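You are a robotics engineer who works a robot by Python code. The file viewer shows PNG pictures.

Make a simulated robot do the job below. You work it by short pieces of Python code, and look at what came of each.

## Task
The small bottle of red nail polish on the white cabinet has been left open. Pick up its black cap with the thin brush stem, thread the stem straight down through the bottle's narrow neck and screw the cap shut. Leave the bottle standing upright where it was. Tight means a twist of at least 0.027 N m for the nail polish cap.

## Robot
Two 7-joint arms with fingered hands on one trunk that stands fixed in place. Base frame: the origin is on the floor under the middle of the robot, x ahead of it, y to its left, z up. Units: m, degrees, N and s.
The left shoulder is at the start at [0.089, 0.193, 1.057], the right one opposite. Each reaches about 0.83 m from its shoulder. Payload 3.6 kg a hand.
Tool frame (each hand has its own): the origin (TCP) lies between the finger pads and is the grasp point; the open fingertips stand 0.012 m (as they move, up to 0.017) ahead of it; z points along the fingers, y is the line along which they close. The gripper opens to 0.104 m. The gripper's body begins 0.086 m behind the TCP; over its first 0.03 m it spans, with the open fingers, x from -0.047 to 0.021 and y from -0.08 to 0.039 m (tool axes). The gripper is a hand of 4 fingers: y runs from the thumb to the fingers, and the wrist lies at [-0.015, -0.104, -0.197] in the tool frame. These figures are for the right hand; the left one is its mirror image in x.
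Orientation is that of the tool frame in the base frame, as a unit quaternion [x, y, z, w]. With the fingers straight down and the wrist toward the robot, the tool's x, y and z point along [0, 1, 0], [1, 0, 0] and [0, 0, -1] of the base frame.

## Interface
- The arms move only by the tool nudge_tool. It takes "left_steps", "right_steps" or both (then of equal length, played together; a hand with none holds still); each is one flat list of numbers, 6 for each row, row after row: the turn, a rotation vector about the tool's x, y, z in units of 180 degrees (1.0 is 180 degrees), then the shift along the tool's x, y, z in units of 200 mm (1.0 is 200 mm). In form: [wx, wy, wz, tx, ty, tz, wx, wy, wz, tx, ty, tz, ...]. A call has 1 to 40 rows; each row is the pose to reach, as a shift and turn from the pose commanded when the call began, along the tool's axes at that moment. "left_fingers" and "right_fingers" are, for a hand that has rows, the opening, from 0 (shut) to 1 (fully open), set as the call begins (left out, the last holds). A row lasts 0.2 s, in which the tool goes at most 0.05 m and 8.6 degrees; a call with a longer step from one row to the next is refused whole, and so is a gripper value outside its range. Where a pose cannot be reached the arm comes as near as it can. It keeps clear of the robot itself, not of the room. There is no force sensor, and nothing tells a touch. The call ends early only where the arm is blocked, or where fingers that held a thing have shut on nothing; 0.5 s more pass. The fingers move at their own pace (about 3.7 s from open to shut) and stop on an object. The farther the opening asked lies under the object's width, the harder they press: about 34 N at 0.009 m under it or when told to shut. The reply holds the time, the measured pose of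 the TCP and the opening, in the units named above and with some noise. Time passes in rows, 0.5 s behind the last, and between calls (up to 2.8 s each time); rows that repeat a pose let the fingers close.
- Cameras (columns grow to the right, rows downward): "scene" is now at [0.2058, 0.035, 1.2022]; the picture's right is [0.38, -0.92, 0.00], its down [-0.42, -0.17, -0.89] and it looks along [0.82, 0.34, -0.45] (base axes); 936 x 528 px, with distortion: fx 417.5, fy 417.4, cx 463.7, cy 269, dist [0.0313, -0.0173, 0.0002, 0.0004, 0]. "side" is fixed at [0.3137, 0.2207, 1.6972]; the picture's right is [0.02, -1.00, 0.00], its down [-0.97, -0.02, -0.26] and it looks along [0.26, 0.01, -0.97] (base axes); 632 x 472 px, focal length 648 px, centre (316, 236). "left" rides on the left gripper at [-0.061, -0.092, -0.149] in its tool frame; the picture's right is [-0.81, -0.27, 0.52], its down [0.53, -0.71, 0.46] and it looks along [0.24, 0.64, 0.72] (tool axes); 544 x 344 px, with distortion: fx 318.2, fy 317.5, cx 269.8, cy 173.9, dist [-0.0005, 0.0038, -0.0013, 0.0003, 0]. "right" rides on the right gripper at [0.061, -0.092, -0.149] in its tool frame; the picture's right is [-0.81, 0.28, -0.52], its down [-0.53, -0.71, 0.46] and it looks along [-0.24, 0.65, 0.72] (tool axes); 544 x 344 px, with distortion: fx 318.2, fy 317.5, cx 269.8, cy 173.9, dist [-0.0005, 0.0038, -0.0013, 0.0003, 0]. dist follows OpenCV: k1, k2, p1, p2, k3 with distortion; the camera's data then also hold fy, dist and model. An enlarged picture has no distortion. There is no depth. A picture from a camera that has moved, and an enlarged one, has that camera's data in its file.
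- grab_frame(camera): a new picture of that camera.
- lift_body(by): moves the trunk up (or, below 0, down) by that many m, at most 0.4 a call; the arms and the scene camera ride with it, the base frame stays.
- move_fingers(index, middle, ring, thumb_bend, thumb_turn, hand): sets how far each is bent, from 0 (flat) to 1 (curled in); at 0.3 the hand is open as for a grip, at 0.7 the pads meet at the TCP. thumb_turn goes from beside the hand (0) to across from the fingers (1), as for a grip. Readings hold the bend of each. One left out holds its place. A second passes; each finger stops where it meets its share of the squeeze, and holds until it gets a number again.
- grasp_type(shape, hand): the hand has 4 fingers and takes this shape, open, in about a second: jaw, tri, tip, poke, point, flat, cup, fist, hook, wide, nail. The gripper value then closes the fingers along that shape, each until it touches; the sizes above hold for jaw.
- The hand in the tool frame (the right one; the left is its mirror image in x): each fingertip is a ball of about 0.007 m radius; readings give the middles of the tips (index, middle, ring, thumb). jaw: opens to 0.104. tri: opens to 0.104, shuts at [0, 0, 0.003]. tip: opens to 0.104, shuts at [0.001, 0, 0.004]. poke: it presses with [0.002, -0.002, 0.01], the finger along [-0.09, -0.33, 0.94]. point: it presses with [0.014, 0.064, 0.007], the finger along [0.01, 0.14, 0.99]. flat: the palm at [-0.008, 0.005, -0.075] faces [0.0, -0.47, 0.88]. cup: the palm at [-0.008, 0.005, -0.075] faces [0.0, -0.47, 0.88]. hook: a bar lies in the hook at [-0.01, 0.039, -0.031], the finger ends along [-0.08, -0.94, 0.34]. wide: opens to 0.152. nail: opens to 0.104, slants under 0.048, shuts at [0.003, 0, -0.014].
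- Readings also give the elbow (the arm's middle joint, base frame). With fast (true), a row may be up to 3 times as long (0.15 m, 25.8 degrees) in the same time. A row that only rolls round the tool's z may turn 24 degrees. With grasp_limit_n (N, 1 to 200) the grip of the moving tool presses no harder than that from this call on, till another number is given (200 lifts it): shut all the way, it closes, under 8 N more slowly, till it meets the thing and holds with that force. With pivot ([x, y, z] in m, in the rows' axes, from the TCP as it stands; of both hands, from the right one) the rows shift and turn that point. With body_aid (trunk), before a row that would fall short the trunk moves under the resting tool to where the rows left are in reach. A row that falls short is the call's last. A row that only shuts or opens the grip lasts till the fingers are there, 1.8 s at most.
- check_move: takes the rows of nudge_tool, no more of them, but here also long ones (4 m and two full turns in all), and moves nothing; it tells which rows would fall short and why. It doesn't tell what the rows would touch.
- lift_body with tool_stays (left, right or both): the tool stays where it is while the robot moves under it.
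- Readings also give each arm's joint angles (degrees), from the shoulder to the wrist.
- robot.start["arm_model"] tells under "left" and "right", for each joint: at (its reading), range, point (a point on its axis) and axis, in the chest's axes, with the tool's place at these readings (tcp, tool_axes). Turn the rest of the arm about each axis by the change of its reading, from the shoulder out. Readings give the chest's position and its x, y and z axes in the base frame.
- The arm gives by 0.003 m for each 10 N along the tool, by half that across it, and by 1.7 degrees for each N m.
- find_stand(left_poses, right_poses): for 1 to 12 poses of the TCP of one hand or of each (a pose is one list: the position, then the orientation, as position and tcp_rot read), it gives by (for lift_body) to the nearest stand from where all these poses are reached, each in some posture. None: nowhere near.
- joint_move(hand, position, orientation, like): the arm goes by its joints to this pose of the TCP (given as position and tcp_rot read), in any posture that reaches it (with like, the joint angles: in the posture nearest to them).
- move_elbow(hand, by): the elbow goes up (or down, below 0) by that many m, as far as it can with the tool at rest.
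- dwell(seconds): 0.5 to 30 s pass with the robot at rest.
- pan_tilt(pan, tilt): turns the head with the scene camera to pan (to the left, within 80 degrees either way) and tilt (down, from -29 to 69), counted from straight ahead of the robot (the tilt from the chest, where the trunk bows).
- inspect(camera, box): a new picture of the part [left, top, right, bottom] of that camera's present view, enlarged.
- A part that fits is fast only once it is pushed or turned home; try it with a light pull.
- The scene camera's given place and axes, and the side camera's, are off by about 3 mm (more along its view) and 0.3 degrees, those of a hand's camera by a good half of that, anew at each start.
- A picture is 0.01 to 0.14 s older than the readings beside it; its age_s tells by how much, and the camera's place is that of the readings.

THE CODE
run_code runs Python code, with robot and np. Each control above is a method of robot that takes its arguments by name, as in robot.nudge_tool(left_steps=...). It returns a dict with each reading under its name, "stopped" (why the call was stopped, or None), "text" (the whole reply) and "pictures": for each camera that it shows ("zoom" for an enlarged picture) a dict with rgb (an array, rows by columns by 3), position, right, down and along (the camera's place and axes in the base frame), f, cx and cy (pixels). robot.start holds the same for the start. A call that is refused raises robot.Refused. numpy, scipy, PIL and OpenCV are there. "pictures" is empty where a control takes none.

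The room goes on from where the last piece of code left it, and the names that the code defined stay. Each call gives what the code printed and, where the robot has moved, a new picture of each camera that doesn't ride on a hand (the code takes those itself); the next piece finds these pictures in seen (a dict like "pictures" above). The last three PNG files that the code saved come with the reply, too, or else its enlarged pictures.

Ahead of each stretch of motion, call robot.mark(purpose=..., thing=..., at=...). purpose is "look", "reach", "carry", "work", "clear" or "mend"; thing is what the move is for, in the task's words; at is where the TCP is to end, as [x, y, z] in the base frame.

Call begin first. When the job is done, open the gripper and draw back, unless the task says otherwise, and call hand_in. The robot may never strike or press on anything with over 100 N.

Request:
begin()

```text
The code runs in /workdir/runs/start0.
time: 0.0
left_position: [0.3942, 0.4272, 1.0367]
left_tcp_rot: [0.707, 0.707, 0.0, 0.0]
left_grip_width: 0.1035
left_shape: jaw
left_bend: [0.3, 0.3, 0.3, 0.3, 0.97]
left_fingertips: [[-0.0055, 0.0579, 0.0023], [0.0106, 0.0595, 0.004], [0.0277, 0.0592, 0.0002], [0.0004, -0.0587, 0.0023]]
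left_joint angles: [33.6, 79.0, 48.8, 116.4, 86.6, -102.6, 18.5]
left_elbow: [0.1094, 0.5038, 1.0166]
right_position: [0.4691, 0.0026, 1.0723]
right_tcp_rot: [0.707, 0.707, -0.001, 0.0]
right_grip_width: 0.1036
right_shape: jaw
right_bend: [0.3, 0.3, 0.3, 0.3, 0.97]
right_fingertips: [[0.006, 0.0577, 0.0028], [-0.0109, 0.058, 0.004], [-0.0277, 0.0592, 0.0004], [-0.0008, -0.0586, 0.0024]]
right_joint angles: [145.3, 22.2, -70.5, 110.3, -100.5, 107.2, -96.1]
right_elbow: [0.3647, -0.2848, 1.171]
trunk travel left (down, up): [-0.286, 0.25]
chest position: [0.0726, -0.0001, 1.0686]
chest axes: [[0.8196, 0.0003, -0.5729], [-0.0004, 1.0, 0.0], [0.5729, 0.0002, 0.8196]]
head pan, tilt: [22.4, 26.9]
at 0 s; pictures: scene, side
```

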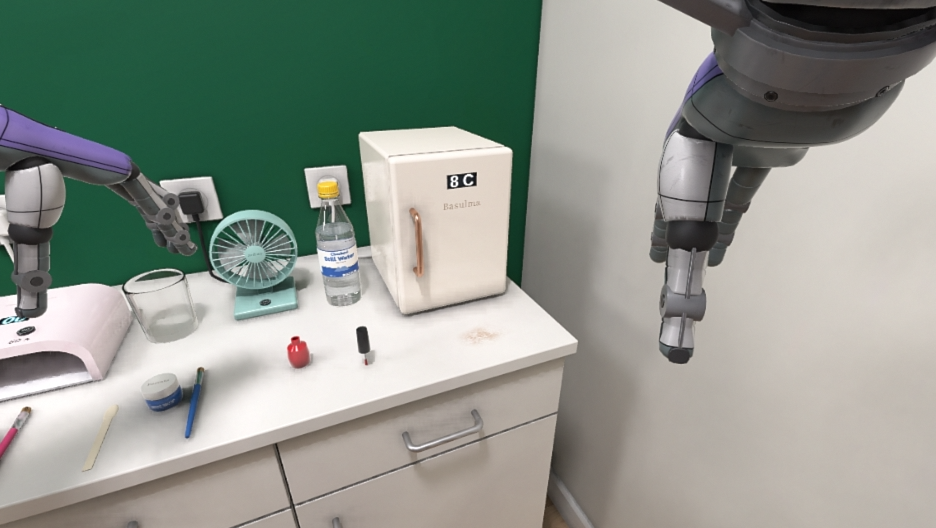

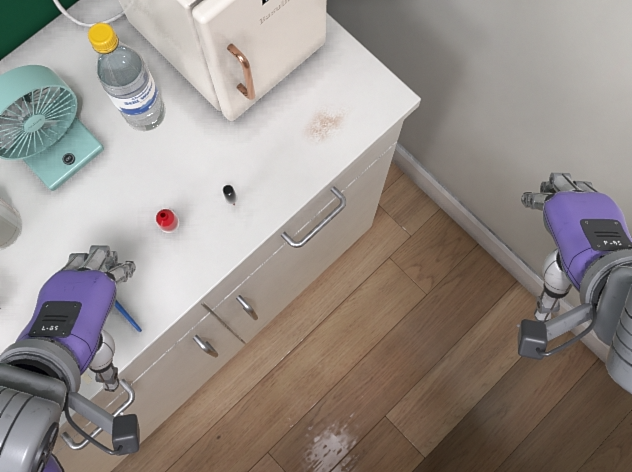

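```python
from PIL import Image
import json
S=robot.start
print(S.keys())
for k,v in S['pictures'].items():
    print(k,{a:b for a,b in v.items() if a!='rgb'})
print(S['arm_model'])
z1=robot.inspect(camera='scene',box=[270,300,400,390])['pictures']['zoom']
z2=robot.inspect(camera='side',box=[140,160,260,250])['pictures']['zoom']
for z in (z1,z2): print({a:b for a,b in z.items() if a!='rgb'}, z['rgb'].shape)
```

```text
dict_keys(['stopped', 'text', 'time', 'left_position', 'left_tcp_rot', 'left_grip_width', 'left_shape', 'left_bend', 'left_fingertips', 'left_joint angles', 'left_elbow', 'right_position', 'right_tcp_rot', 'right_grip_width', 'right_shape', 'right_bend', 'right_fingertips', 'right_joint angles', 'right_elbow', 'trunk travel left (down, up)', 'chest position', 'chest axes', 'head pan, tilt', 'pictures', 'arm_model'])
scene {'position': array([0.2058, 0.035 , 1.2022]), 'right': array([ 0.3816, -0.9243,  0.    ]), 'down': array([-0.4183, -0.1727, -0.8917]), 'along': array([ 0.8243,  0.3402, -0.4525]), 'f': 417.5, 'cx': 463.7, 'cy': 269.0, 'fy': 417.4, 'dist': array([ 0.0313, -0.0173,  0.0002,  0.0004,  0.    ]), 'model': 'radial', 'age_s': 0.029}
right {'position': array([0.3773, 0.0643, 1.2222]), 'right': array([ 0.2758, -0.8107,  0.5165]), 'down': array([-0.7133, -0.5328, -0.4554]), 'along': array([ 0.6443, -0.2429, -0.7252]), 'f': 318.2, 'cx': 269.8, 'cy': 173.9, 'fy': 317.5, 'dist': array([-0.0005,  0.0038, -0.0013,  0.0003,  0.    ]), 'model': 'radial', 'age_s': 0.041}
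left {'position': array([0.3034, 0.3657, 1.1853]), 'right': array([-0.2759, -0.8106, -0.5166]), 'down': array([-0.7133,  0.5329, -0.4552]), 'along': array([ 0.6443,  0.243 , -0.7252]), 'f': 318.2, 'cx': 269.8, 'cy': 173.9, 'fy': 317.5, 'dist': array([-0.0005,  0.0038, -0.0013,  0.0003,  0.    ]), 'model': 'radial', 'age_s': 0.052}
side {'position': array([0.3137, 0.2207, 1.6972]), 'right': array([ 0.0201, -0.9998,  0.    ]), 'down': array([-0.9651, -0.0194, -0.2612]), 'along': array([ 0.2611,  0.0053, -0.9653]), 'f': 648.4, 'cx': 316.0, 'cy': 236.0, 'age_s': 0.076}
{'left': {'at': [33.59, 79.02, 48.79, 116.43, 86.59, -102.64, 18.46], 'range': [[-66.0, 170.0], [-23.0, 147.0], [-147.0, 147.0], [2.0, 144.0], [-164.0, 164.0], [-115.0, 115.0], [-172.0, 172.0]], 'point': [[0.02, 0.1246, 0.0], [0.02, 0.1926, 0.0], [0.0299, 0.2845, -0.0149], [0.057, 0.5031, -0.0209], [0.0688, 0.5021, 0.075], [0.0842, 0.4417, 0.2606], [0.1365, 0.4417, 0.2436]], 'axis': [[0.0, -1.0, 0.0], [0.8331, 0.0, 0.5532], [-0.1054, -0.9817, 0.1587], [0.9845, -0.1255, -0.1227], [-0.0788, 0.3087, -0.9479], [-0.098, -0.9486, -0.3008], [-0.9508, 0.0, 0.3099]], 'slides': [False, False, False, False, False, False, False], 'tcp': [0.2828, 0.4266, 0.1588], 'tool_axes': [[-0.0001, 1.0, -0.0002], [0.8197, 0.0001, 0.5728], [0.5728, -0.0001, -0.8197]]}, 'right': {'at': [145.28, 22.16, -70.51, 110.34, -100.51, 107.23, -96.08], 'range': [[-66.0, 170.0], [-23.0, 147.0], [-147.0, 147.0], [2.0, 144.0], [-164.0, 164.0], [-115.0, 115.0], [-172.0, 172.0]], 'point': [[0.02, -0.1246, 0.0], [0.02, -0.1926, 0.0], [0.0694, -0.2279, 0.0712], [0.1825, -0.2848, 0.2516], [0.1731, -0.1988, 0.2946], [0.124, -0.0128, 0.3313], [0.1764, -0.0128, 0.3143]], 'axis': [[0.0, -1.0, 0.0], [0.8219, 0.0, -0.5696], [0.5275, -0.3772, 0.7612], [-0.8465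, -0.3089, 0.4335], [-0.2505, 0.9498, 0.1877], [-0.3075, 0.1058, -0.9457], [0.951, 0.0, -0.3092]], 'slides': [False, False, False, False, False, False, False], 'tcp': [0.3227, 0.0022, 0.2296], 'tool_axes': [[0.0, 1.0, -0.0001], [0.8193, 0.0001, 0.5734], [0.5734, -0.0001, -0.8193]]}}
{'position': array([0.2058, 0.035 , 1.2022]), 'right': array([ 0.3816, -0.9243,  0.    ]), 'down': array([-0.4183, -0.1727, -0.8917]), 'along': array([ 0.8243,  0.3402, -0.4525]), 'f': 2443.3, 'cx': 1217.7, 'cy': -180.2, 'age_s': 0.029} (526, 936, 3)
{'position': array([0.3137, 0.2207, 1.6972]), 'right': array([ 0.0201, -0.9998,  0.    ]), 'down': array([-0.9651, -0.0194, -0.2612]), 'along': array([ 0.2611,  0.0053, -0.9653]), 'f': 3400.5, 'cx': 924.4, 'cy': 398.6, 'age_s': 0.076} (472, 632, 3)
at 0 s; pictures: 002_zoom.png, 003_zoom.png
```

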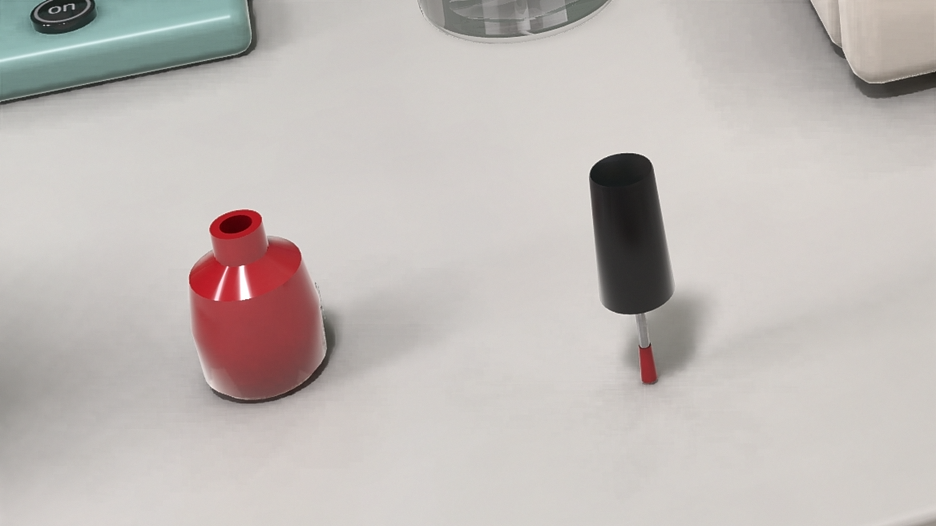

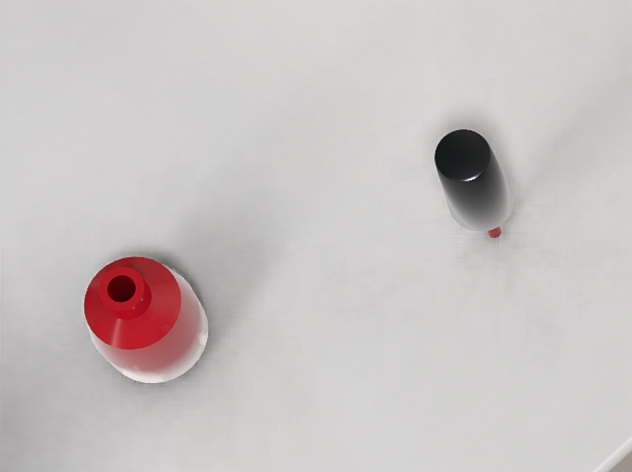

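```python
import cv2
from scipy.spatial.transform import Rotation as R
np.set_printoptions(precision=4,suppress=True,linewidth=150)
def ray(c,u,v):
    if 'dist' in c and c.get('dist') is not None:
        K=np.array([[c['f'],0,c['cx']],[0,c.get('fy',c['f']),c['cy']],[0,0,1]])
        x,y=cv2.undistortPoints(np.array([[[u,v]]],float),K,np.array(c['dist'],float))[0,0]
    else:
        x=(u-c['cx'])/c['f'];y=(v-c['cy'])/c['f']
    d=np.array(c['along'])+x*np.array(c['right'])+y*np.array(c['down'])
    return np.array(c['position']),d/np.linalg.norm(d)
def tri(*rs):
    A=np.zeros((3,3));b=np.zeros(3)
    for o,d in rs:
        M=np.eye(3)-np.outer(d,d);A+=M;b+=M@o
    p=np.linalg.solve(A,b)
    return p,[float(np.linalg.norm(np.cross(p-o,d))) for o,d in rs]
def proj(c,p):
    q=np.array(p)-c['position']
    x=q@c['right']/(q@c['along']);y=q@c['down']/(q@c['along'])
    if 'dist' in c and c.get('dist') is not None:
        k1,k2,p1,p2,k3=c['dist'];r=x*x+y*y;g=1+k1*r+k2*r*r
        x,y=x*g+2*p1*x*y+p2*(r+2*x*x),y*g+p1*(r+2*y*y)+2*p2*x*y
    return np.array([c['cx']+c['f']*x,c['cy']+c.get('fy',c['f'])*y])
def atz(r,z):
    o,d=r;return o+d*(z-o[2])/d[2]
print('neck',tri(ray(z1,236,223.5),ray(z2,121.5,288.5)))
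print('captop',tri(ray(z1,621,169.5),ray(z2,462,155)))
print('tip',tri(ray(z1,649.5,381),ray(z2,495,233)))
for n in ('left','right'):
    p=robot.grab_frame(camera=n)['pictures'][n]
    Image.fromarray(p['rgb']).save(n+'.png')
```

```text
neck (array([0.5663, 0.4383, 0.8462]), [0.003913876131804254, 0.0039138761318043775])
captop (array([0.5996, 0.3484, 0.8642]), [0.003191258694337936, 0.0031912586943378257])
tip (array([0.5987, 0.3476, 0.8011]), [0.0032746369273664953, 0.0032746369273665196])
at 0 s; pictures: left.png, right.png
```

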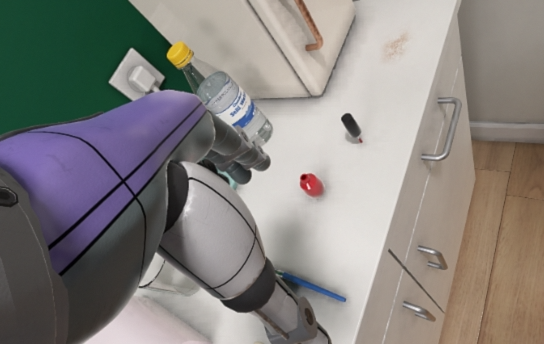

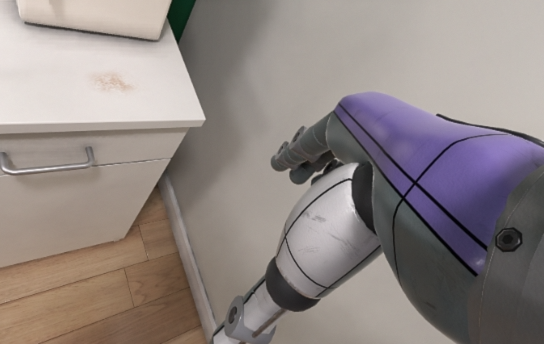

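```python
z3=robot.inspect(camera='left',box=[275,105,395,205])['pictures']['zoom']
print({a:b for a,b in z3.items() if a!='rgb'}, z3['rgb'].shape)
z4=robot.inspect(camera='scene',box=[275,328,325,374])['pictures']['zoom']
z5=robot.inspect(camera='scene',box=[340,322,390,370])['pictures']['zoom']
for z in (z4,z5): print({a:b for a,b in z.items() if a!='rgb'}, z['rgb'].shape)
```

```text
{'position': array([0.3034, 0.3657, 1.1853]), 'right': array([-0.2759, -0.8106, -0.5166]), 'down': array([-0.7133,  0.5329, -0.4552]), 'along': array([ 0.6443,  0.243 , -0.7252]), 'f': 1096.8, 'cx': 47.2, 'cy': 237.8, 'age_s': 0.052} (346, 544, 3)
{'position': array([0.2058, 0.035 , 1.2022]), 'right': array([ 0.3816, -0.9243,  0.    ]), 'down': array([-0.4183, -0.1727, -0.8917]), 'along': array([ 0.8243,  0.3402, -0.4525]), 'f': 4777.8, 'cx': 2331.7, 'cy': -671.0, 'age_s': 0.029} (526, 936, 3)
{'position': array([0.2058, 0.035 , 1.2022]), 'right': array([ 0.3816, -0.9243,  0.    ]), 'down': array([-0.4183, -0.1727, -0.8917]), 'along': array([ 0.8243,  0.3402, -0.4525]), 'f': 4574.0, 'cx': 1546.6, 'cy': -578.7, 'age_s': 0.029} (526, 936, 3)
at 0 s; pictures: 006_zoom.png, 007_zoom.png, 008_zoom.png
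```

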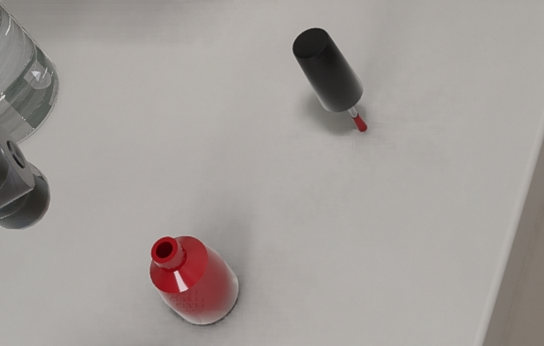

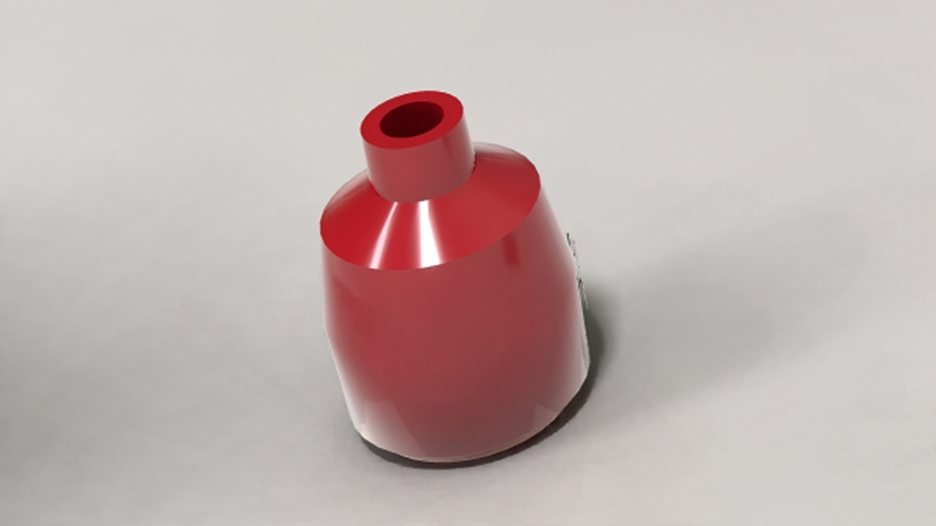

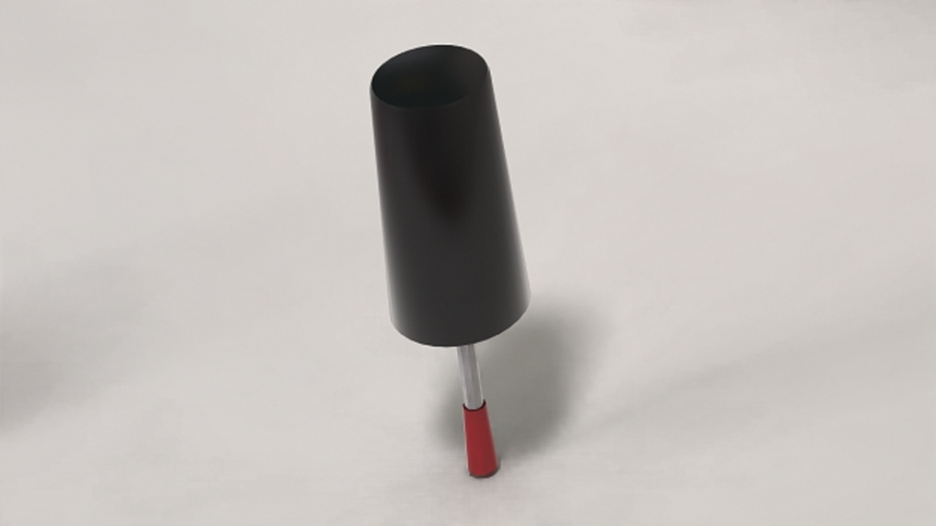

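```python
obs={'neck':[(z4,412,119.5),(z2,121.5,288.5),(z3,165,249.5)],
'captop':[(z5,430,77),(z2,462,155),(z3,310.7,43)],
'tip':[(z5,484,470),(z2,495,232),(z3,363,128.5)]}
for k,o in obs.items():
    rs=[ray(*a) for a in o]
    print(k,'all',tri(*rs)); print('   sc-side',tri(rs[0],rs[1]),'\n   sc-left',tri(rs[0],rs[2]),'\n   side-left',tri(rs[1],rs[2]))
def size(c,p,px): return px*((p-c['position'])@c['along'])/c['f']
pn=np.array([0.5663,0.4383,0.8462]);pc=np.array([0.5996,0.3484,0.8642])
print('neck outer',size(z2,pn,46),'inner',size(z2,pn,28),'shoulder',size(z2,pn-[0,0,.015],97),'body',size(z2,pn-[0,0,.04],112))
print('cap top',size(z2,pc,54),'bottom',size(z2,pc-[0,0,.035],65),'brush',size(z2,pc-[0,0,.063],13))
```

```text
neck all (array([0.5654, 0.4368, 0.8471]), [0.004236928703923354, 0.00385748648359735, 0.0015146553361086855])
   sc-side (array([0.5664, 0.4383, 0.846 ]), [0.003934054072977718, 0.0039340540729776875]) 
   sc-left (array([0.5592, 0.4344, 0.8519]), [0.0015104969029738251, 0.0015104969029737254]) 
   side-left (array([0.5719, 0.4376, 0.8381]), [0.0004111192765218931, 0.0004111192765218499])
captop all (array([0.5986, 0.3474, 0.8647]), [0.0033129527260512587, 0.0032806902247101933, 0.0014046490495915448])
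   sc-side (array([0.5996, 0.3485, 0.864 ]), [0.0031830336167227445, 0.003183033616722731]) 
   sc-left (array([0.5932, 0.3467, 0.8682]), [0.0007447647827655173, 0.0007447647827654642]) 
   side-left (array([0.6037, 0.3465, 0.8582]), [0.0006372543895623126, 0.0006372543895623552])
tip all (array([0.598 , 0.3465, 0.8024]), [0.0034369547169569377, 0.0032642776306491894, 0.0011014720514564266])
   sc-side (array([0.599 , 0.3476, 0.8012]), [0.003266913580802494, 0.0032669135808024176]) 
   sc-left (array([0.5931, 0.346 , 0.8061]), [0.0011185629551192042, 0.0011185629551192164]) 
   side-left (array([0.6031, 0.3457, 0.7952]), [0.0005254848549843028, 0.0005254848549841292])
neck outer 0.012020162399647113 inner 0.0073166205910895465 shoulder 0.025759895068372302 body 0.030538220049992654
cap top 0.013965208292898105 bottom 0.01745577723864138 brush 0.0035944841346860763
at 0 s; pictures: none, as the robot has not moved
```

```python
sc=S['pictures']['scene'];sd=S['pictures']['side']
for n,a,b in [('water cap',(327,183),(101,35)),('fridge bottom corner',(405,314),(231,120)),('fridge top corner',(391,157),(199,17)),('handle top',(414,211),(231,47)),('handle bot',(419,274),(250,96)),('cab corner',(577,341),(420,99)),('fan button',(265,302),(68,159)),('blue brush end',(187,436),(139,330))]:
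    print(n,tri(ray(sc,*a),ray(sd,*b)))
for n,a in [('jar',(163,400)),('brush head',(201,370)),('glass',(171,330)),('fan corner',(297,306)),('fridge right',(505,294))]:
    print(n,atz(ray(sc,*a),0.803))
def Rdown(psi):
    p=np.radians(psi);y=np.array([np.cos(p),np.sin(p),0]);z=np.array([0,0,-1.]);return R.from_matrix(np.c_[np.cross(y,z),y,z])
def Rside(az,pitch,roll=0):
    a=np.radians(az);p=np.radians(pitch)
    z=np.array([np.cos(a)*np.cos(p),np.sin(a)*np.cos(p),-np.sin(p)]);y=np.array([np.sin(a),-np.cos(a),0])
    return R.from_matrix(np.c_[np.cross(y,z),y,z])*R.from_rotvec([0,0,np.radians(roll)])
B=np.array([0.566,0.437,0.802])
for az in (60,70,80,90):
  for pit in (15,25,35):
    r=robot.find_stand(right_poses=[list(B+[0,0,0.018])+list(Rside(az,pit).as_quat())])
    print(az,pit,r['text'][:200])
```

```text
water cap (array([0.7331, 0.4847, 1.0227]), [0.003696643707969419, 0.0036966437079693553])
fridge bottom corner (array([0.7294, 0.3579, 0.8079]), [0.0024516443604616672, 0.0024516443604616278])
fridge top corner (array([0.7257, 0.359 , 1.0752]), [0.002518453419961958, 0.0025184534199618933])
handle top (array([0.7394, 0.3348, 0.9935]), [0.002191596413908721, 0.0021915964139088595])
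handle bot (array([0.7233, 0.3215, 0.8962]), [0.0035773592634615946, 0.0035773592634614263])
cab corner (array([0.7743, 0.0736, 0.8005]), [0.0017184544349478996, 0.001718454434947993])
fan button (array([0.6546, 0.5888, 0.8218]), [0.00472237145305451, 0.00472237145305461])
blue brush end (array([0.4127, 0.4682, 0.8029]), [0.00455484513456427, 0.0045548451345642825])
jar [0.4375 0.5523 0.803 ]
brush head [0.4973 0.5593 0.803 ]
glass [0.5486 0.6918 0.803 ]
fan corner [0.6835 0.5554 0.803 ]
fridge right [0.8663 0.2232 0.803 ]
60 15 by: None
60 25 by: None
60 35 by: None
70 15 by: None
70 25 by: None
70 35 by: None
80 15 by: None
80 25 by: None
80 35 by: None
90 15 by: None
90 25 by: None
90 35 by: None
at 0 s; pictures: scene, side
```

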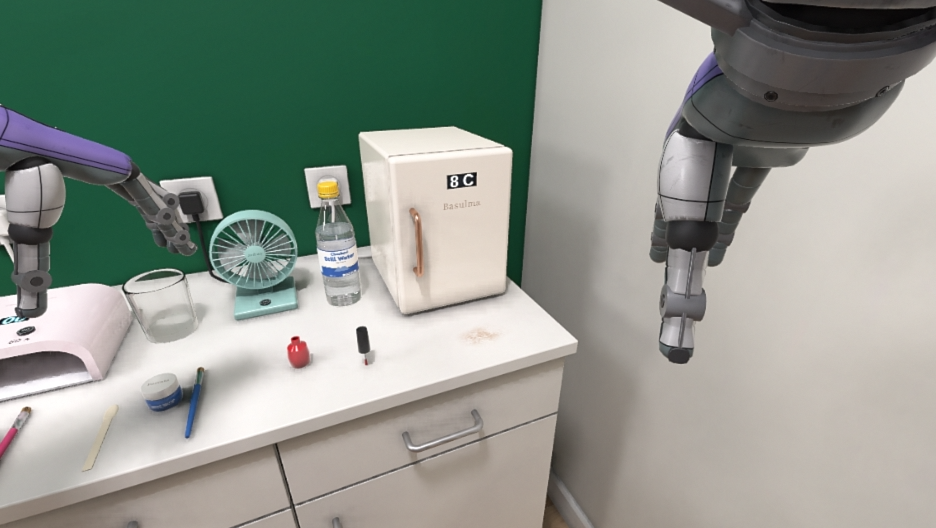

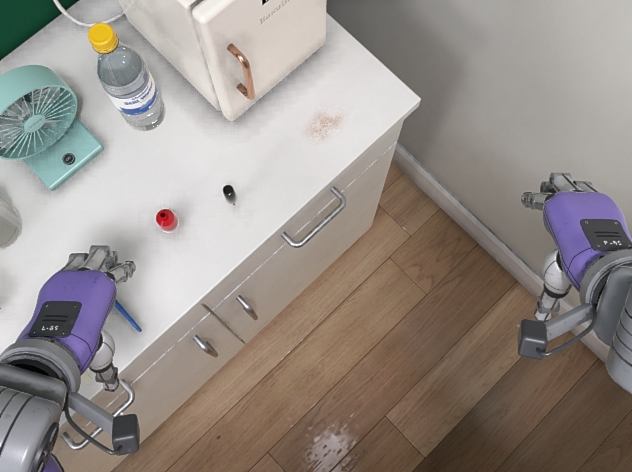

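```python
from scipy.optimize import least_squares
AM=S['arm_model']
chest0=(np.array(S['chest position']),np.array(S['chest axes']).T)
def fk(h,q,chest=None,pts=False):
    chest=chest or chest0
    m=AM[h];Rm=np.eye(3);t=np.zeros(3);P=[]
    for i in range(7):
        a=np.array(m['axis'][i]);a=a/np.linalg.norm(a);p=np.array(m['point'][i])
        P.append(chest[0]+chest[1]@(Rm@p+t))
        Ri=R.from_rotvec(a*np.radians(q[i]-m['at'][i])).as_matrix()
        t=t+Rm@(p-Ri@p);Rm=Rm@Ri
    pos=chest[0]+chest[1]@(Rm@np.array(m['tcp'])+t);rot=R.from_matrix(chest[1]@Rm@np.array(m['tool_axes']).T)
    return (pos,rot,np.array(P)) if pts else (pos,rot)
for h in ('left','right'):
    p,r,P=fk(h,AM[h]['at'],pts=True);print(p,r.as_quat());print(P, np.linalg.norm(np.diff(P,axis=0),axis=1)); print('in tool',r.inv().apply(P[4:]-p))
def ik(h,pos,rot,q0=None,chest=None,w=1e-5):
    m=AM[h];rg=np.array(m['range']);q0=np.clip(np.array(m['at'] if q0 is None else q0,float),rg[:,0]+1.1,rg[:,1]-1.1)
    def f(q):
        p,r=fk(h,q,chest);return np.r_[p-pos,0.2*(r*rot.inv()).as_rotvec(),w*(q-q0)]
    s=least_squares(f,q0,bounds=(rg[:,0]+1,rg[:,1]-1),max_nfev=60)
    return s.x,np.linalg.norm(s.fun[:3]),np.degrees(np.linalg.norm(s.fun[3:6])/0.2)
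for az in (60,70,80,90):
  for pit in (15,25,35):
    print(az,pit,ik('right',B+[0,0,.018],Rside(az,pit),q0=[100,-10,-60,30,-90,30,0]))
```

```text
[0.3952 0.4266 1.0367] [ 0.7069  0.7073 -0.0001 -0.    ]
[[0.0889 0.1245 1.0571]
 [0.0889 0.1925 1.0571]
 [0.0885 0.2844 1.0393]
 [0.1071 0.503  1.0188]
 [0.1718 0.502  1.0907]
 [0.2907 0.4417 1.2339]
 [0.3239 0.4417 1.1901]] [0.068  0.0936 0.2204 0.0966 0.1958 0.055 ]
in tool [[ 0.0755 -0.2234 -0.0539]
 [ 0.0151 -0.1045 -0.1972]
 [ 0.0151 -0.0713 -0.1533]]
[0.4686 0.0022 1.0719] [0.7069 0.7073 0.0002 0.0002]
[[ 0.089  -0.1247  1.0571]
 [ 0.0891 -0.1927  1.0571]
 [ 0.1704 -0.228   1.0872]
 [ 0.3664 -0.2848  1.1703]
 [ 0.3833 -0.1988  1.2109]
 [ 0.364  -0.0128  1.2691]
 [ 0.3972 -0.0128  1.2251]] [0.068  0.0936 0.2204 0.0966 0.1958 0.0551]
in tool [[-0.201  -0.0853 -0.139 ]
 [-0.015  -0.1045 -0.1972]
 [-0.015  -0.0713 -0.1533]]
60 15 (array([ 114.0304,  -22.    , -104.8354,   61.286 , -163.    ,   47.7596,   -9.0557]), np.float64(0.06685752602096555), np.float64(18.146495591215253))
60 25 (array([ 111.4499,  -22.    , -101.1237,   60.7916, -163.    ,   49.6437,  -18.2083]), np.float64(0.06600764424584349), np.float64(14.679402316878955))
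60 35 (array([ 108.7016,  -22.    ,  -96.6317,   60.7572, -163.    ,   52.6562,  -28.0467]), np.float64(0.06813021950397341), np.float64(13.901128032839775))
70 15 (array([ 111.671 ,  -22.    , -102.2014,   56.6547, -163.    ,   38.1851,  -17.4257]), np.float64(0.053349404270842324), np.float64(15.770332752756016))
70 25 (array([ 109.9048,  -22.    ,  -99.4357,   57.1981, -163.    ,   41.297 ,  -25.482 ]), np.float64(0.054140295624228195), np.float64(11.129365962991372))
70 35 (array([ 107.5674,  -22.    ,  -95.3291,   57.952 , -163.    ,   45.4417,  -35.1301]), np.float64(0.05739878847392707), np.float64(9.875807970502466))
80 15 (array([ 102.7018,  -22.    ,  -89.9859,   48.6876, -163.    ,   24.3293,  -39.7518]), np.float64(0.03980875589289518), np.float64(13.271953186935713))
80 25 (array([ 106.2712,  -22.    ,  -94.9113,   52.5278, -163.    ,   31.7379,  -36.8217]), np.float64(0.04363285588490372), np.float64(7.754702842529938))
80 35 (array([ 105.3791,  -22.    ,  -92.6578,   54.7011, -163.    ,   37.7006,  -44.0929]), np.float64(0.04821988658918507), np.float64(6.277740175905079))
90 15 (array([  94.3376,  -22.    ,  -78.8227,   45.1122, -163.    ,   13.7326,  -59.4403]), np.float64(0.03743601524040927), np.float64(6.240203585173589))
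90 25 (array([ 101.503 ,  -22.    ,  -88.892 ,   48.325 , -163.    ,   22.301 ,  -49.9448]), np.float64(0.037555182467988835), np.float64(3.115775692290299))
90 35 (array([ 103.4242,  -22.    ,  -90.0201,   51.3801, -160.8823,   29.6863,  -54.4675]), np.float64(0.042103648579008515), np.float64(4.003454793611344))
at 0 s; pictures: none, as the robot has not moved
```

```python
import time
u=np.array([np.cos(np.radians(70)),np.sin(np.radians(70)),0])
t0=time.time()
for az,pit in [(80,15),(90,10),(90,25),(100,10),(100,25),(110,15),(120,15),(100,40)]:
    out=[]
    for d in (0,0.01,0.02,0.04,0.06,0.09,0.12):
        r=robot.find_stand(right_poses=[list(B+[0,0,0.018]-d*u)+list(Rside(az,pit).as_quat())])
        out.append((d,r.get('by')))
    print(az,pit,out,round(time.time()-t0))
    if time.time()-t0>150: break
```

```text
80 15 [(0, None), (0.01, None), (0.02, None), (0.04, -0.2), (0.06, -0.2), (0.09, -0.1), (0.12, -0.1)] 1
90 10 [(0, None), (0.01, -0.2), (0.02, -0.2), (0.04, -0.2), (0.06, -0.2), (0.09, -0.1), (0.12, -0.1)] 2
90 25 [(0, None), (0.01, None), (0.02, -0.1), (0.04, -0.2), (0.06, -0.2), (0.09, -0.1), (0.12, -0.1)] 3
100 10 [(0, None), (0.01, -0.2), (0.02, -0.2), (0.04, -0.2), (0.06, -0.2), (0.09, -0.2), (0.12, -0.1)] 4
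100 25 [(0, None), (0.01, None), (0.02, -0.2), (0.04, -0.2), (0.06, -0.2), (0.09, -0.2), (0.12, -0.1)] 5
110 15 [(0, None), (0.01, -0.2), (0.02, -0.2), (0.04, -0.2), (0.06, -0.2), (0.09, -0.2), (0.12, -0.2)] 5
120 15 [(0, None), (0.01, None), (0.02, None), (0.04, -0.2), (0.06, -0.2), (0.09, -0.2), (0.12, -0.2)] 6
100 40 [(0, None), (0.01, None), (0.02, None), (0.04, -0.1), (0.06, -0.2), (0.09, -0.2), (0.12, -0.1)] 7
at 0 s; pictures: scene, side
```

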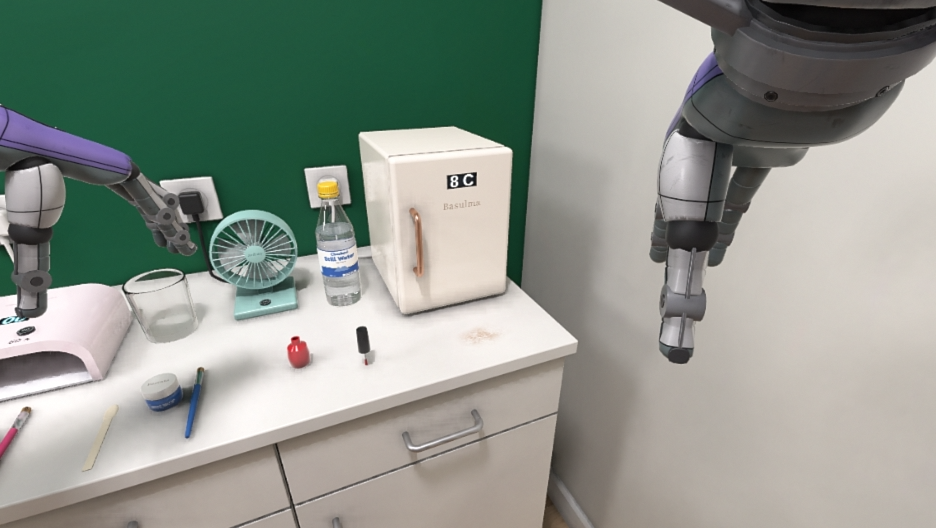

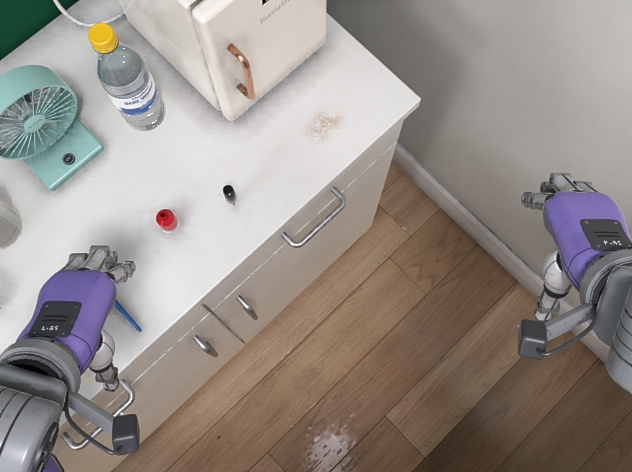

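```python
def fs(p,r,h='right'):
    return robot.find_stand(**{h+'_poses':[list(map(float,p))+list(map(float,r.as_quat()))]}).get('by')
for z in (1.26,1.157,1.057,0.957,0.857,0.77):
    lo,hi=0.7,1.1;last=None
    for i in range(8):
        m=(lo+hi)/2;b=fs([m,-0.19,z],Rside(28,0))
        if b is None: hi=m
        else: lo=m;last=b
    print(z,round(lo,3),last)
for az,pit,ro in [(95,10,0),(95,20,0),(95,25,0),(95,30,0),(95,35,0),(95,30,15),(95,30,-15),(95,40,0),(42,10,180),(42,20,180)]:
    lo,hi=-0.02,0.06;last=None
    for i in range(6):
        m=(lo+hi)/2;b=fs(B+[0,0,0.022]-m*u,Rside(az,pit,ro))
        if b is None: lo=m
        else: hi=m;last=b
    print(az,pit,ro,round(hi,4),last)
q=None
for psi in range(0,181,15):
    q,e,a=ik('left',B+[0,0,.062],Rdown(psi),q);print(psi,q.round(0),round(e,4),round(a,1))
q=None
for psi in range(0,-151,-15):
    q,e,a=ik('left',B+[0,0,.062],Rdown(psi),q);print(psi,q.round(0),round(e,4),round(a,1))
```

```text
1.26 0.861 0.1
1.157 0.878 0.0
1.057 0.905 -0.2
0.957 0.931 -0.2
0.857 0.939 -0.2
0.77 0.933 -0.2
95 10 0 0.0025 -0.2
95 20 0 0.0075 -0.1
95 25 0 0.0125 -0.1
95 30 0 0.0187 -0.1
95 35 0 0.0262 -0.1
95 30 15 0.0325 -0.1
95 30 -15 0.01 -0.1
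95 40 0 0.0362 -0.1
42 10 180 -0.0 -0.2
42 20 180 0.0062 -0.2
0 [ 67.  54.  -1.  93.  54. -86.   3.] 0.0 0.0
15 [ 67.  52.  -2.  98.  43. -90.  20.] 0.0 0.0
30 [ 69.  50.  -5. 100.  33. -97.  34.] 0.0 0.0
45 [  72.   47.   -8.  100.   23. -104.   46.] 0.0 0.0
60 [  76.   43.  -12.   97.   14. -112.   57.] 0.0 0.0
75 [  90.   53.  -37.   92.   28. -114.   83.] 0.0 0.0
90 [ 109.   55.  -66.   85.   44. -114.  106.] 0.0 0.0
105 [ 123.   52.  -86.   76.   57. -114.  121.] 0.0 0.0
120 [ 130.   47.  -98.   65.   69. -114.  133.] 0.0 0.0
135 [ 133.   41. -108.   53.   81. -114.  142.] 0.0 0.0
150 [ 134.   33. -120.   37.   95. -114.  147.] 0.0 0.0
165 [ 133.   25. -146.   18.  124. -114.  148.] 0.003 1.2
180 [ 135.   27. -146.   21.  131. -114.  163.] 0.0102 4.0
0 [ 67.  54.  -1.  93.  54. -86.   3.] 0.0 0.0
-15 [ 70.  54.  -1.  87.  63. -87. -15.] 0.0 0.0
-30 [ 75.  53.  -2.  79.  70. -90. -33.] 0.0 0.0
-45 [ 82.  51.  -6.  69.  75. -96. -50.] 0.0 0.0
-60 [  91.   49.  -10.   57.   76. -104.  -68.] 0.0 0.0
-75 [ 101.   45.  -16.   42.   74. -111.  -86.] 0.0 0.0
-90 [ 119.   38.  -27.   12.   65. -113. -113.] 0.0002 0.1
-105 [ 124.   39.  -70.   11.  100. -114. -126.] 0.0088 2.6
-120 [ 129.   36. -121.   11.  140. -114. -142.] 0.015 4.4
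-135 [ 133.   33. -146.   15.  155. -114. -157.] 0.0179 5.7
-150 [ 134.   31. -146.   18.  147. -114. -170.] 0.0178 6.2
at 0 s; pictures: scene, side
```

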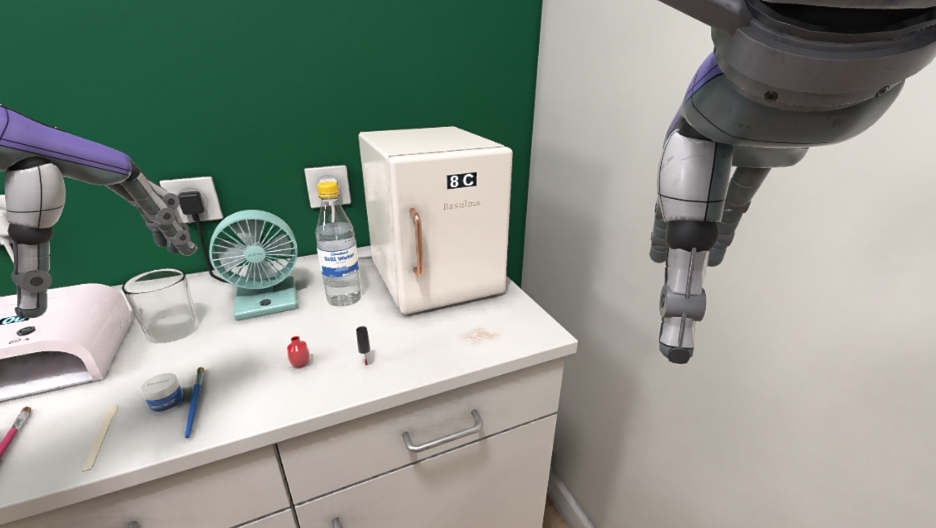

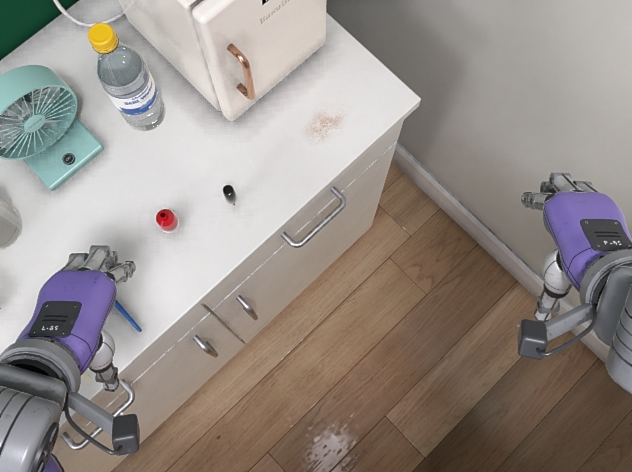

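```python
for x in (0.87,0.88,0.89,0.90):
    print(x,ik('right',np.array([x,-0.19,1.157]),Rside(28,0),q0=[120,0,0,20,0,0,0]))
def row(p0,r0,p,r):
    return list(map(float,np.r_[(r0.inv()*r).as_rotvec()/np.pi, r0.inv().apply(np.array(p)-p0)/0.2]))
pR=np.array(S['right_position']);rR=R.from_quat(S['right_tcp_rot'])
pL=np.array(S['left_position']);rL=R.from_quat(S['left_tcp_rot'])
for d in (0.03,0.05,0.07,0.12):
    r=robot.check_move(right_steps=row(pR,rR,[0.55,0.2,0.95],Rside(90,25))+row(pR,rR,B+[0,0,.028]-d*u,Rside(90,25)))
    print(d,r['text'])
def chest_at(by):
    return (chest0[0]+np.array([-by*0.28,0,by]),chest0[1])
for by in (0,-0.05,-0.1,-0.15,-0.2):
  for az,pit,ro in [(85,30,-15),(95,30,-15),(105,30,-15),(95,35,0)]:
    q,e,a=ik('right',B+[0,0,.028],Rside(az,pit,ro),q0=[100,-10,-60,30,-90,30,0],chest=chest_at(by));print(by,az,pit,ro,q.round(0),round(e,4),round(a,1))
```

```text
0.87 (array([116.9317, -19.3045,  47.4672,  52.4257, -27.2301, -28.3155,  63.1609]), np.float64(2.3572406273952613e-06), np.float64(0.002076742434485072))
0.88 (array([119.2011, -17.6797,  49.7094,  46.7048, -30.151 , -25.2264,  64.8659]), np.float64(2.398395274350949e-06), np.float64(0.002482659715794536))
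0.89 (array([120.5917, -14.6446,  47.7927,  39.9066, -33.767 , -22.5911,  71.4012]), np.float64(4.4432475346975765e-06), np.float64(0.0030743557819336246))
0.9 (array([121.9411,  -9.9991,  40.5304,  30.9553, -38.3493, -20.1526,  84.4247]), np.float64(1.0932709209714296e-05), np.float64(0.004007927348275497))
0.03 right hand would fall short: row 2 (row 2: joint 5 at its end (1 is at the shoulder); short by 0.103 m and 0.0 degrees; the last pose is in reach with the trunk moved by -0.05 m; with body_aid the robot looks for a place from which the rows are in reach)
right fingertips at the last pose, as now bent (base frame): [[0.614, 0.414, 0.835], [0.615, 0.408, 0.819], [0.615, 0.397, 0.805], [0.497, 0.411, 0.829]]
0.05 right hand would fall short: row 2 (row 2: joint 5 at its end (1 is at the shoulder); short by 0.097 m and 0.0 degrees; another posture of the arm reaches the last pose; with body_aid the robot looks for a place from which the rows are in reach)
right fingertips at the last pose, as now bent (base frame): [[0.607, 0.395, 0.835], [0.608, 0.389, 0.819], [0.608, 0.378, 0.805], [0.49, 0.392, 0.829]]
0.07 right hand would fall short: row 2 (row 2: joint 5 at its end (1 is at the shoulder); short by 0.091 m and 0.0 degrees; another posture of the arm reaches the last pose; with body_aid the robot looks for a place from which the rows are in reach)
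right fingertips at the last pose, as now bent (base frame): [[0.6, 0.376, 0.835], [0.601, 0.37, 0.819], [0.601, 0.359, 0.805], [0.483, 0.373, 0.829]]
0.12 right hand would fall short: row 2 (row 2: joint 5 at its end (1 is at the shoulder); short by 0.072 m and 0.0 degrees; another posture of the arm reaches the last pose; with body_aid the robot looks for a place from which the rows are in reach)
right fingertips at the last pose, as now bent (base frame): [[0.583, 0.329, 0.834], [0.584, 0.323, 0.819], [0.584, 0.312, 0.805], [0.466, 0.326, 0.829]]
0 85 30 -15 [ 103.  -22.  -87.   49. -163.   22.  -64.] 0.0369 6.5
0 95 30 -15 [ 101.  -22.  -87.   46. -163.   13.  -69.] 0.0347 0.3
0 105 30 -15 [ 103.  -22.  -90.   42. -116.    5. -114.] 0.0384 3.2
0 95 35 0 [ 105.  -22.  -90.   50. -153.   26.  -63.] 0.0395 3.5
-0.05 85 30 -15 [ 110.  -22.  -91.   55. -163.   28.  -55.] 0.0257 4.6
-0.05 95 30 -15 [ 108.  -22.  -90.   51. -163.   18.  -61.] 0.021 0.9
-0.05 105 30 -15 [ 109.  -22.  -90.   45. -119.    8. -106.] 0.0247 2.1
-0.05 95 35 0 [ 112.  -22.  -90.   54. -147.   30.  -62.] 0.0295 3.3
-0.1 85 30 -15 [ 116.  -22.  -92.   60. -163.   34.  -48.] 0.018 2.4
-0.1 95 30 -15 [ 115.  -22.  -90.   55. -156.   22.  -61.] 0.0119 0.8
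-0.1 105 30 -15 [ 115.  -22.  -90.   49. -118.   12. -100.] 0.0144 1.3
-0.1 95 35 0 [ 119.  -22.  -90.   58. -140.   34.  -61.] 0.0232 3.0
-0.15 85 30 -15 [ 122.  -22.  -90.   65. -160.   39.  -47.] 0.0136 1.9
-0.15 95 30 -15 [ 122.  -22.  -90.   59. -149.   26.  -61.] 0.0064 0.6
-0.15 105 30 -15 [ 123.  -22.  -90.   52. -116.   15.  -96.] 0.0074 0.7
-0.15 95 35 0 [ 127.  -22.  -90.   61. -133.   37.  -60.] 0.0196 2.9
-0.2 85 30 -15 [ 131.  -22.  -90.   67. -152.   42.  -46.] 0.0119 1.8
-0.2 95 30 -15 [ 131.  -22.  -90.   61. -141.   29.  -60.] 0.0036 0.4
-0.2 105 30 -15 [ 130.  -22.  -90.   54. -111.   18.  -93.] 0.0032 0.3
-0.2 95 35 0 [ 136.  -22.  -90.   62. -125.   39.  -59.] 0.0179 2.8
at 0 s; pictures: scene, side
```

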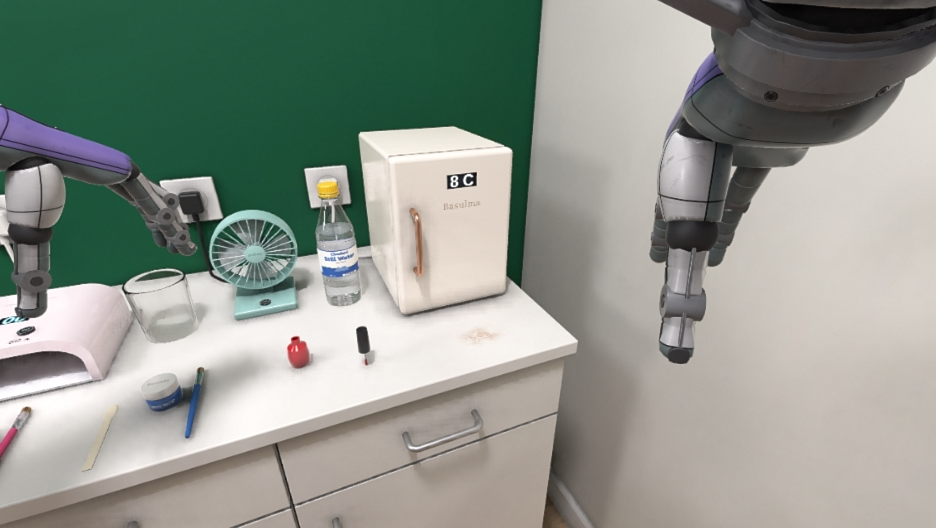

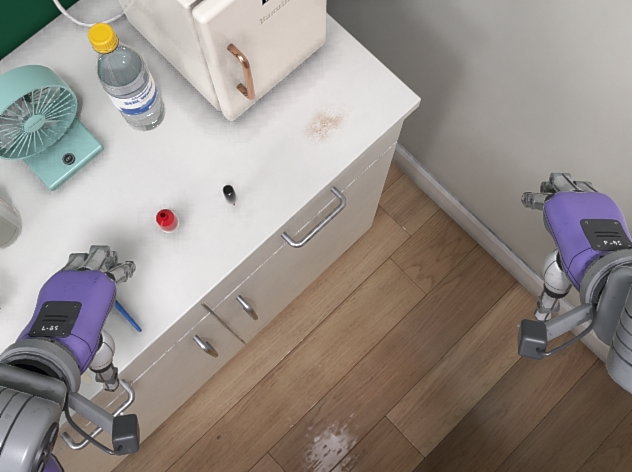

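```python
from scipy.spatial.transform import Slerp
cmd={'left':[pL.copy(),Rdown(0)],'right':[pR.copy(),Rdown(0)]}
def ease(n):
    t=np.arange(1,n+1)/n;return 0.5*(t+ (3*t**2-2*t**3))
def seg(p0,r0,p1,r1,n):
    sl=Slerp([0,1],R.concatenate([r0,r1]));return [(p0+(np.array(p1)-p0)*s,sl(min(s,1))) for s in ease(n)]
def rows(h,poses):
    p0,r0=cmd[h];o=[]
    for p,r in poses:o+=row(p0,r0,p,r)
    return o
def go(h,poses,**kw):
    global last
    if 'fingers' in kw: kw[h+'_fingers']=kw.pop('fingers')
    r=robot.nudge_tool(**{h+'_steps':rows(h,poses)},**kw)
    cmd[h]=[np.array(poses[-1][0],float),poses[-1][1]];last=r
    er=np.degrees((R.from_quat(r[h+'_tcp_rot'])*cmd[h][1].inv()).as_rotvec())
    print('t',r['time'],'stopped',r['stopped'],'pos',r[h+'_position'],'err mm',(1000*(np.array(r[h+'_position'])-cmd[h][0])).round(1),'rot err',er.round(2),'w',r[h+'_grip_width'])
    return r
C=np.array([0.598,0.3465,0.802])
for ps in (80,100,120):
    P=[(C+[0,0,.10],Rdown(ps)),(C+[0,0,.05],Rdown(ps)),(C+[0,0,.11],Rdown(ps)),(B+[0,0,.11],Rdown(ps)),(B+[0,0,.06],Rdown(ps))]+[(B+[0,0,.06],Rdown(a)) for a in (60,20,-20,-50,-60,-70,-80,-90)]
    print(ps,robot.check_move(left_steps=rows('left',P))['text'])
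```

```text
80 every row is in reach
left fingertips at the last pose, as now bent (base frame): [[0.561, 0.378, 0.859], [0.578, 0.377, 0.858], [0.595, 0.376, 0.862], [0.567, 0.495, 0.86]]
100 every row is in reach
left fingertips at the last pose, as now bent (base frame): [[0.561, 0.378, 0.859], [0.578, 0.377, 0.858], [0.595, 0.376, 0.862], [0.567, 0.495, 0.86]]
120 left hand would fall short: row 1, 3 (row 1: joint 2, 6 at its end (1 is at the shoulder); short by 0.003 m and 1.0 degrees; another posture of the arm reaches the last pose; with body_aid the robot looks for a place from which the rows are in reach)
left fingertips at the last pose, as now bent (base frame): [[0.561, 0.378, 0.859], [0.578, 0.377, 0.858], [0.595, 0.376, 0.862], [0.567, 0.495, 0.86]]
at 0 s; pictures: scene, side
```

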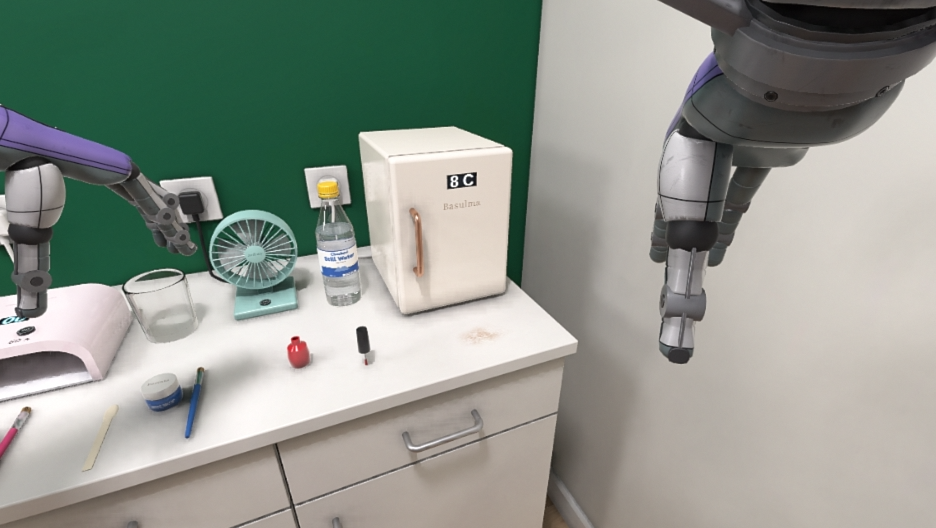

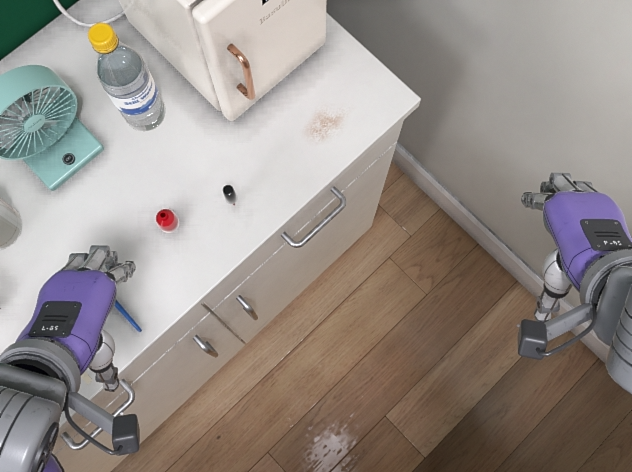

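```python
robot.mark(purpose='reach',thing='black cap with the brush stem',at=[0.598,0.3465,0.852])
r=robot.grasp_type(shape='tri',hand='left')
print(r['left_fingertips'],r['left_bend'])
p0,r0=cmd['left'];p1=C+[0,0,0.098]
P=[]
for s in ease(15):
    p=p0+(p1-p0)*np.array([1-(1-s)**1.5,1-(1-s)**1.5,s**1.2]);P.append((p,Rdown(90*s)))
r=go('left',P,fingers=0.36)
print(r['text'])
def snap(n,name=None):
    p=robot.grab_frame(camera=n)['pictures'][n];Image.fromarray(p['rgb']).save((name or n)+'.png');return p
l1=snap('left')
```

```text
[[-0.0091, 0.0578, 0.0019], [0.0096, 0.059, 0.0041], [0.0254, -0.0073, -0.0503], [0.0004, -0.0587, 0.0023]] [0.31, 0.3, 0.93, 0.3, 0.97]
t 4.3 stopped None pos [0.5986, 0.3453, 0.9005] err mm [ 0.6 -1.2  0.5] rot err [0.   0.   0.11] w 0.0386
time: 4.3
left_position: [0.5986, 0.3453, 0.9005]
left_tcp_rot: [-0.001, 1.0, 0.0, 0.0]
left_grip_width: 0.0386
left_shape: tri
left_bend: [0.56, 0.56, 0.95, 0.54, 1.0]
left_fingertips: [[-0.0092, 0.0248, 0.0041], [0.0086, 0.0255, 0.0032], [0.0253, -0.007, -0.0554], [0.0006, -0.0269, 0.0034]]
left_joint angles: [-27.0, 143.2, 49.9, 79.3, 85.8, -94.2, 124.1]
left_elbow: [0.3284, 0.364, 1.1648]
right_position: [0.4692, 0.0027, 1.0721]
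right_tcp_rot: [0.707, 0.707, -0.001, 0.0]
right_grip_width: 0.1036
right_shape: jaw
right_bend: [0.3, 0.3, 0.3, 0.3, 0.97]
right_fingertips: [[0.006, 0.0577, 0.0028], [-0.0109, 0.058, 0.004], [-0.0277, 0.0592, 0.0004], [-0.0008, -0.0586, 0.0024]]
right_joint angles: [145.2, 22.1, -70.6, 110.4, -100.6, 107.2, -96.1]
right_elbow: [0.3647, -0.2848, 1.171]
left joints allow a turn about the tool's z of: [190.0, -20.0]
trunk travel left (down, up): [-0.286, 0.25]
chest position: [0.0727, -0.0, 1.0689]
chest axes: [[0.8198, 0.0, -0.5727], [0.0, 1.0, -0.0001], [0.5727, 0.0001, 0.8198]]
head pan, tilt: [22.4, 26.9]
at 4 s; pictures: scene, side, left.png
```

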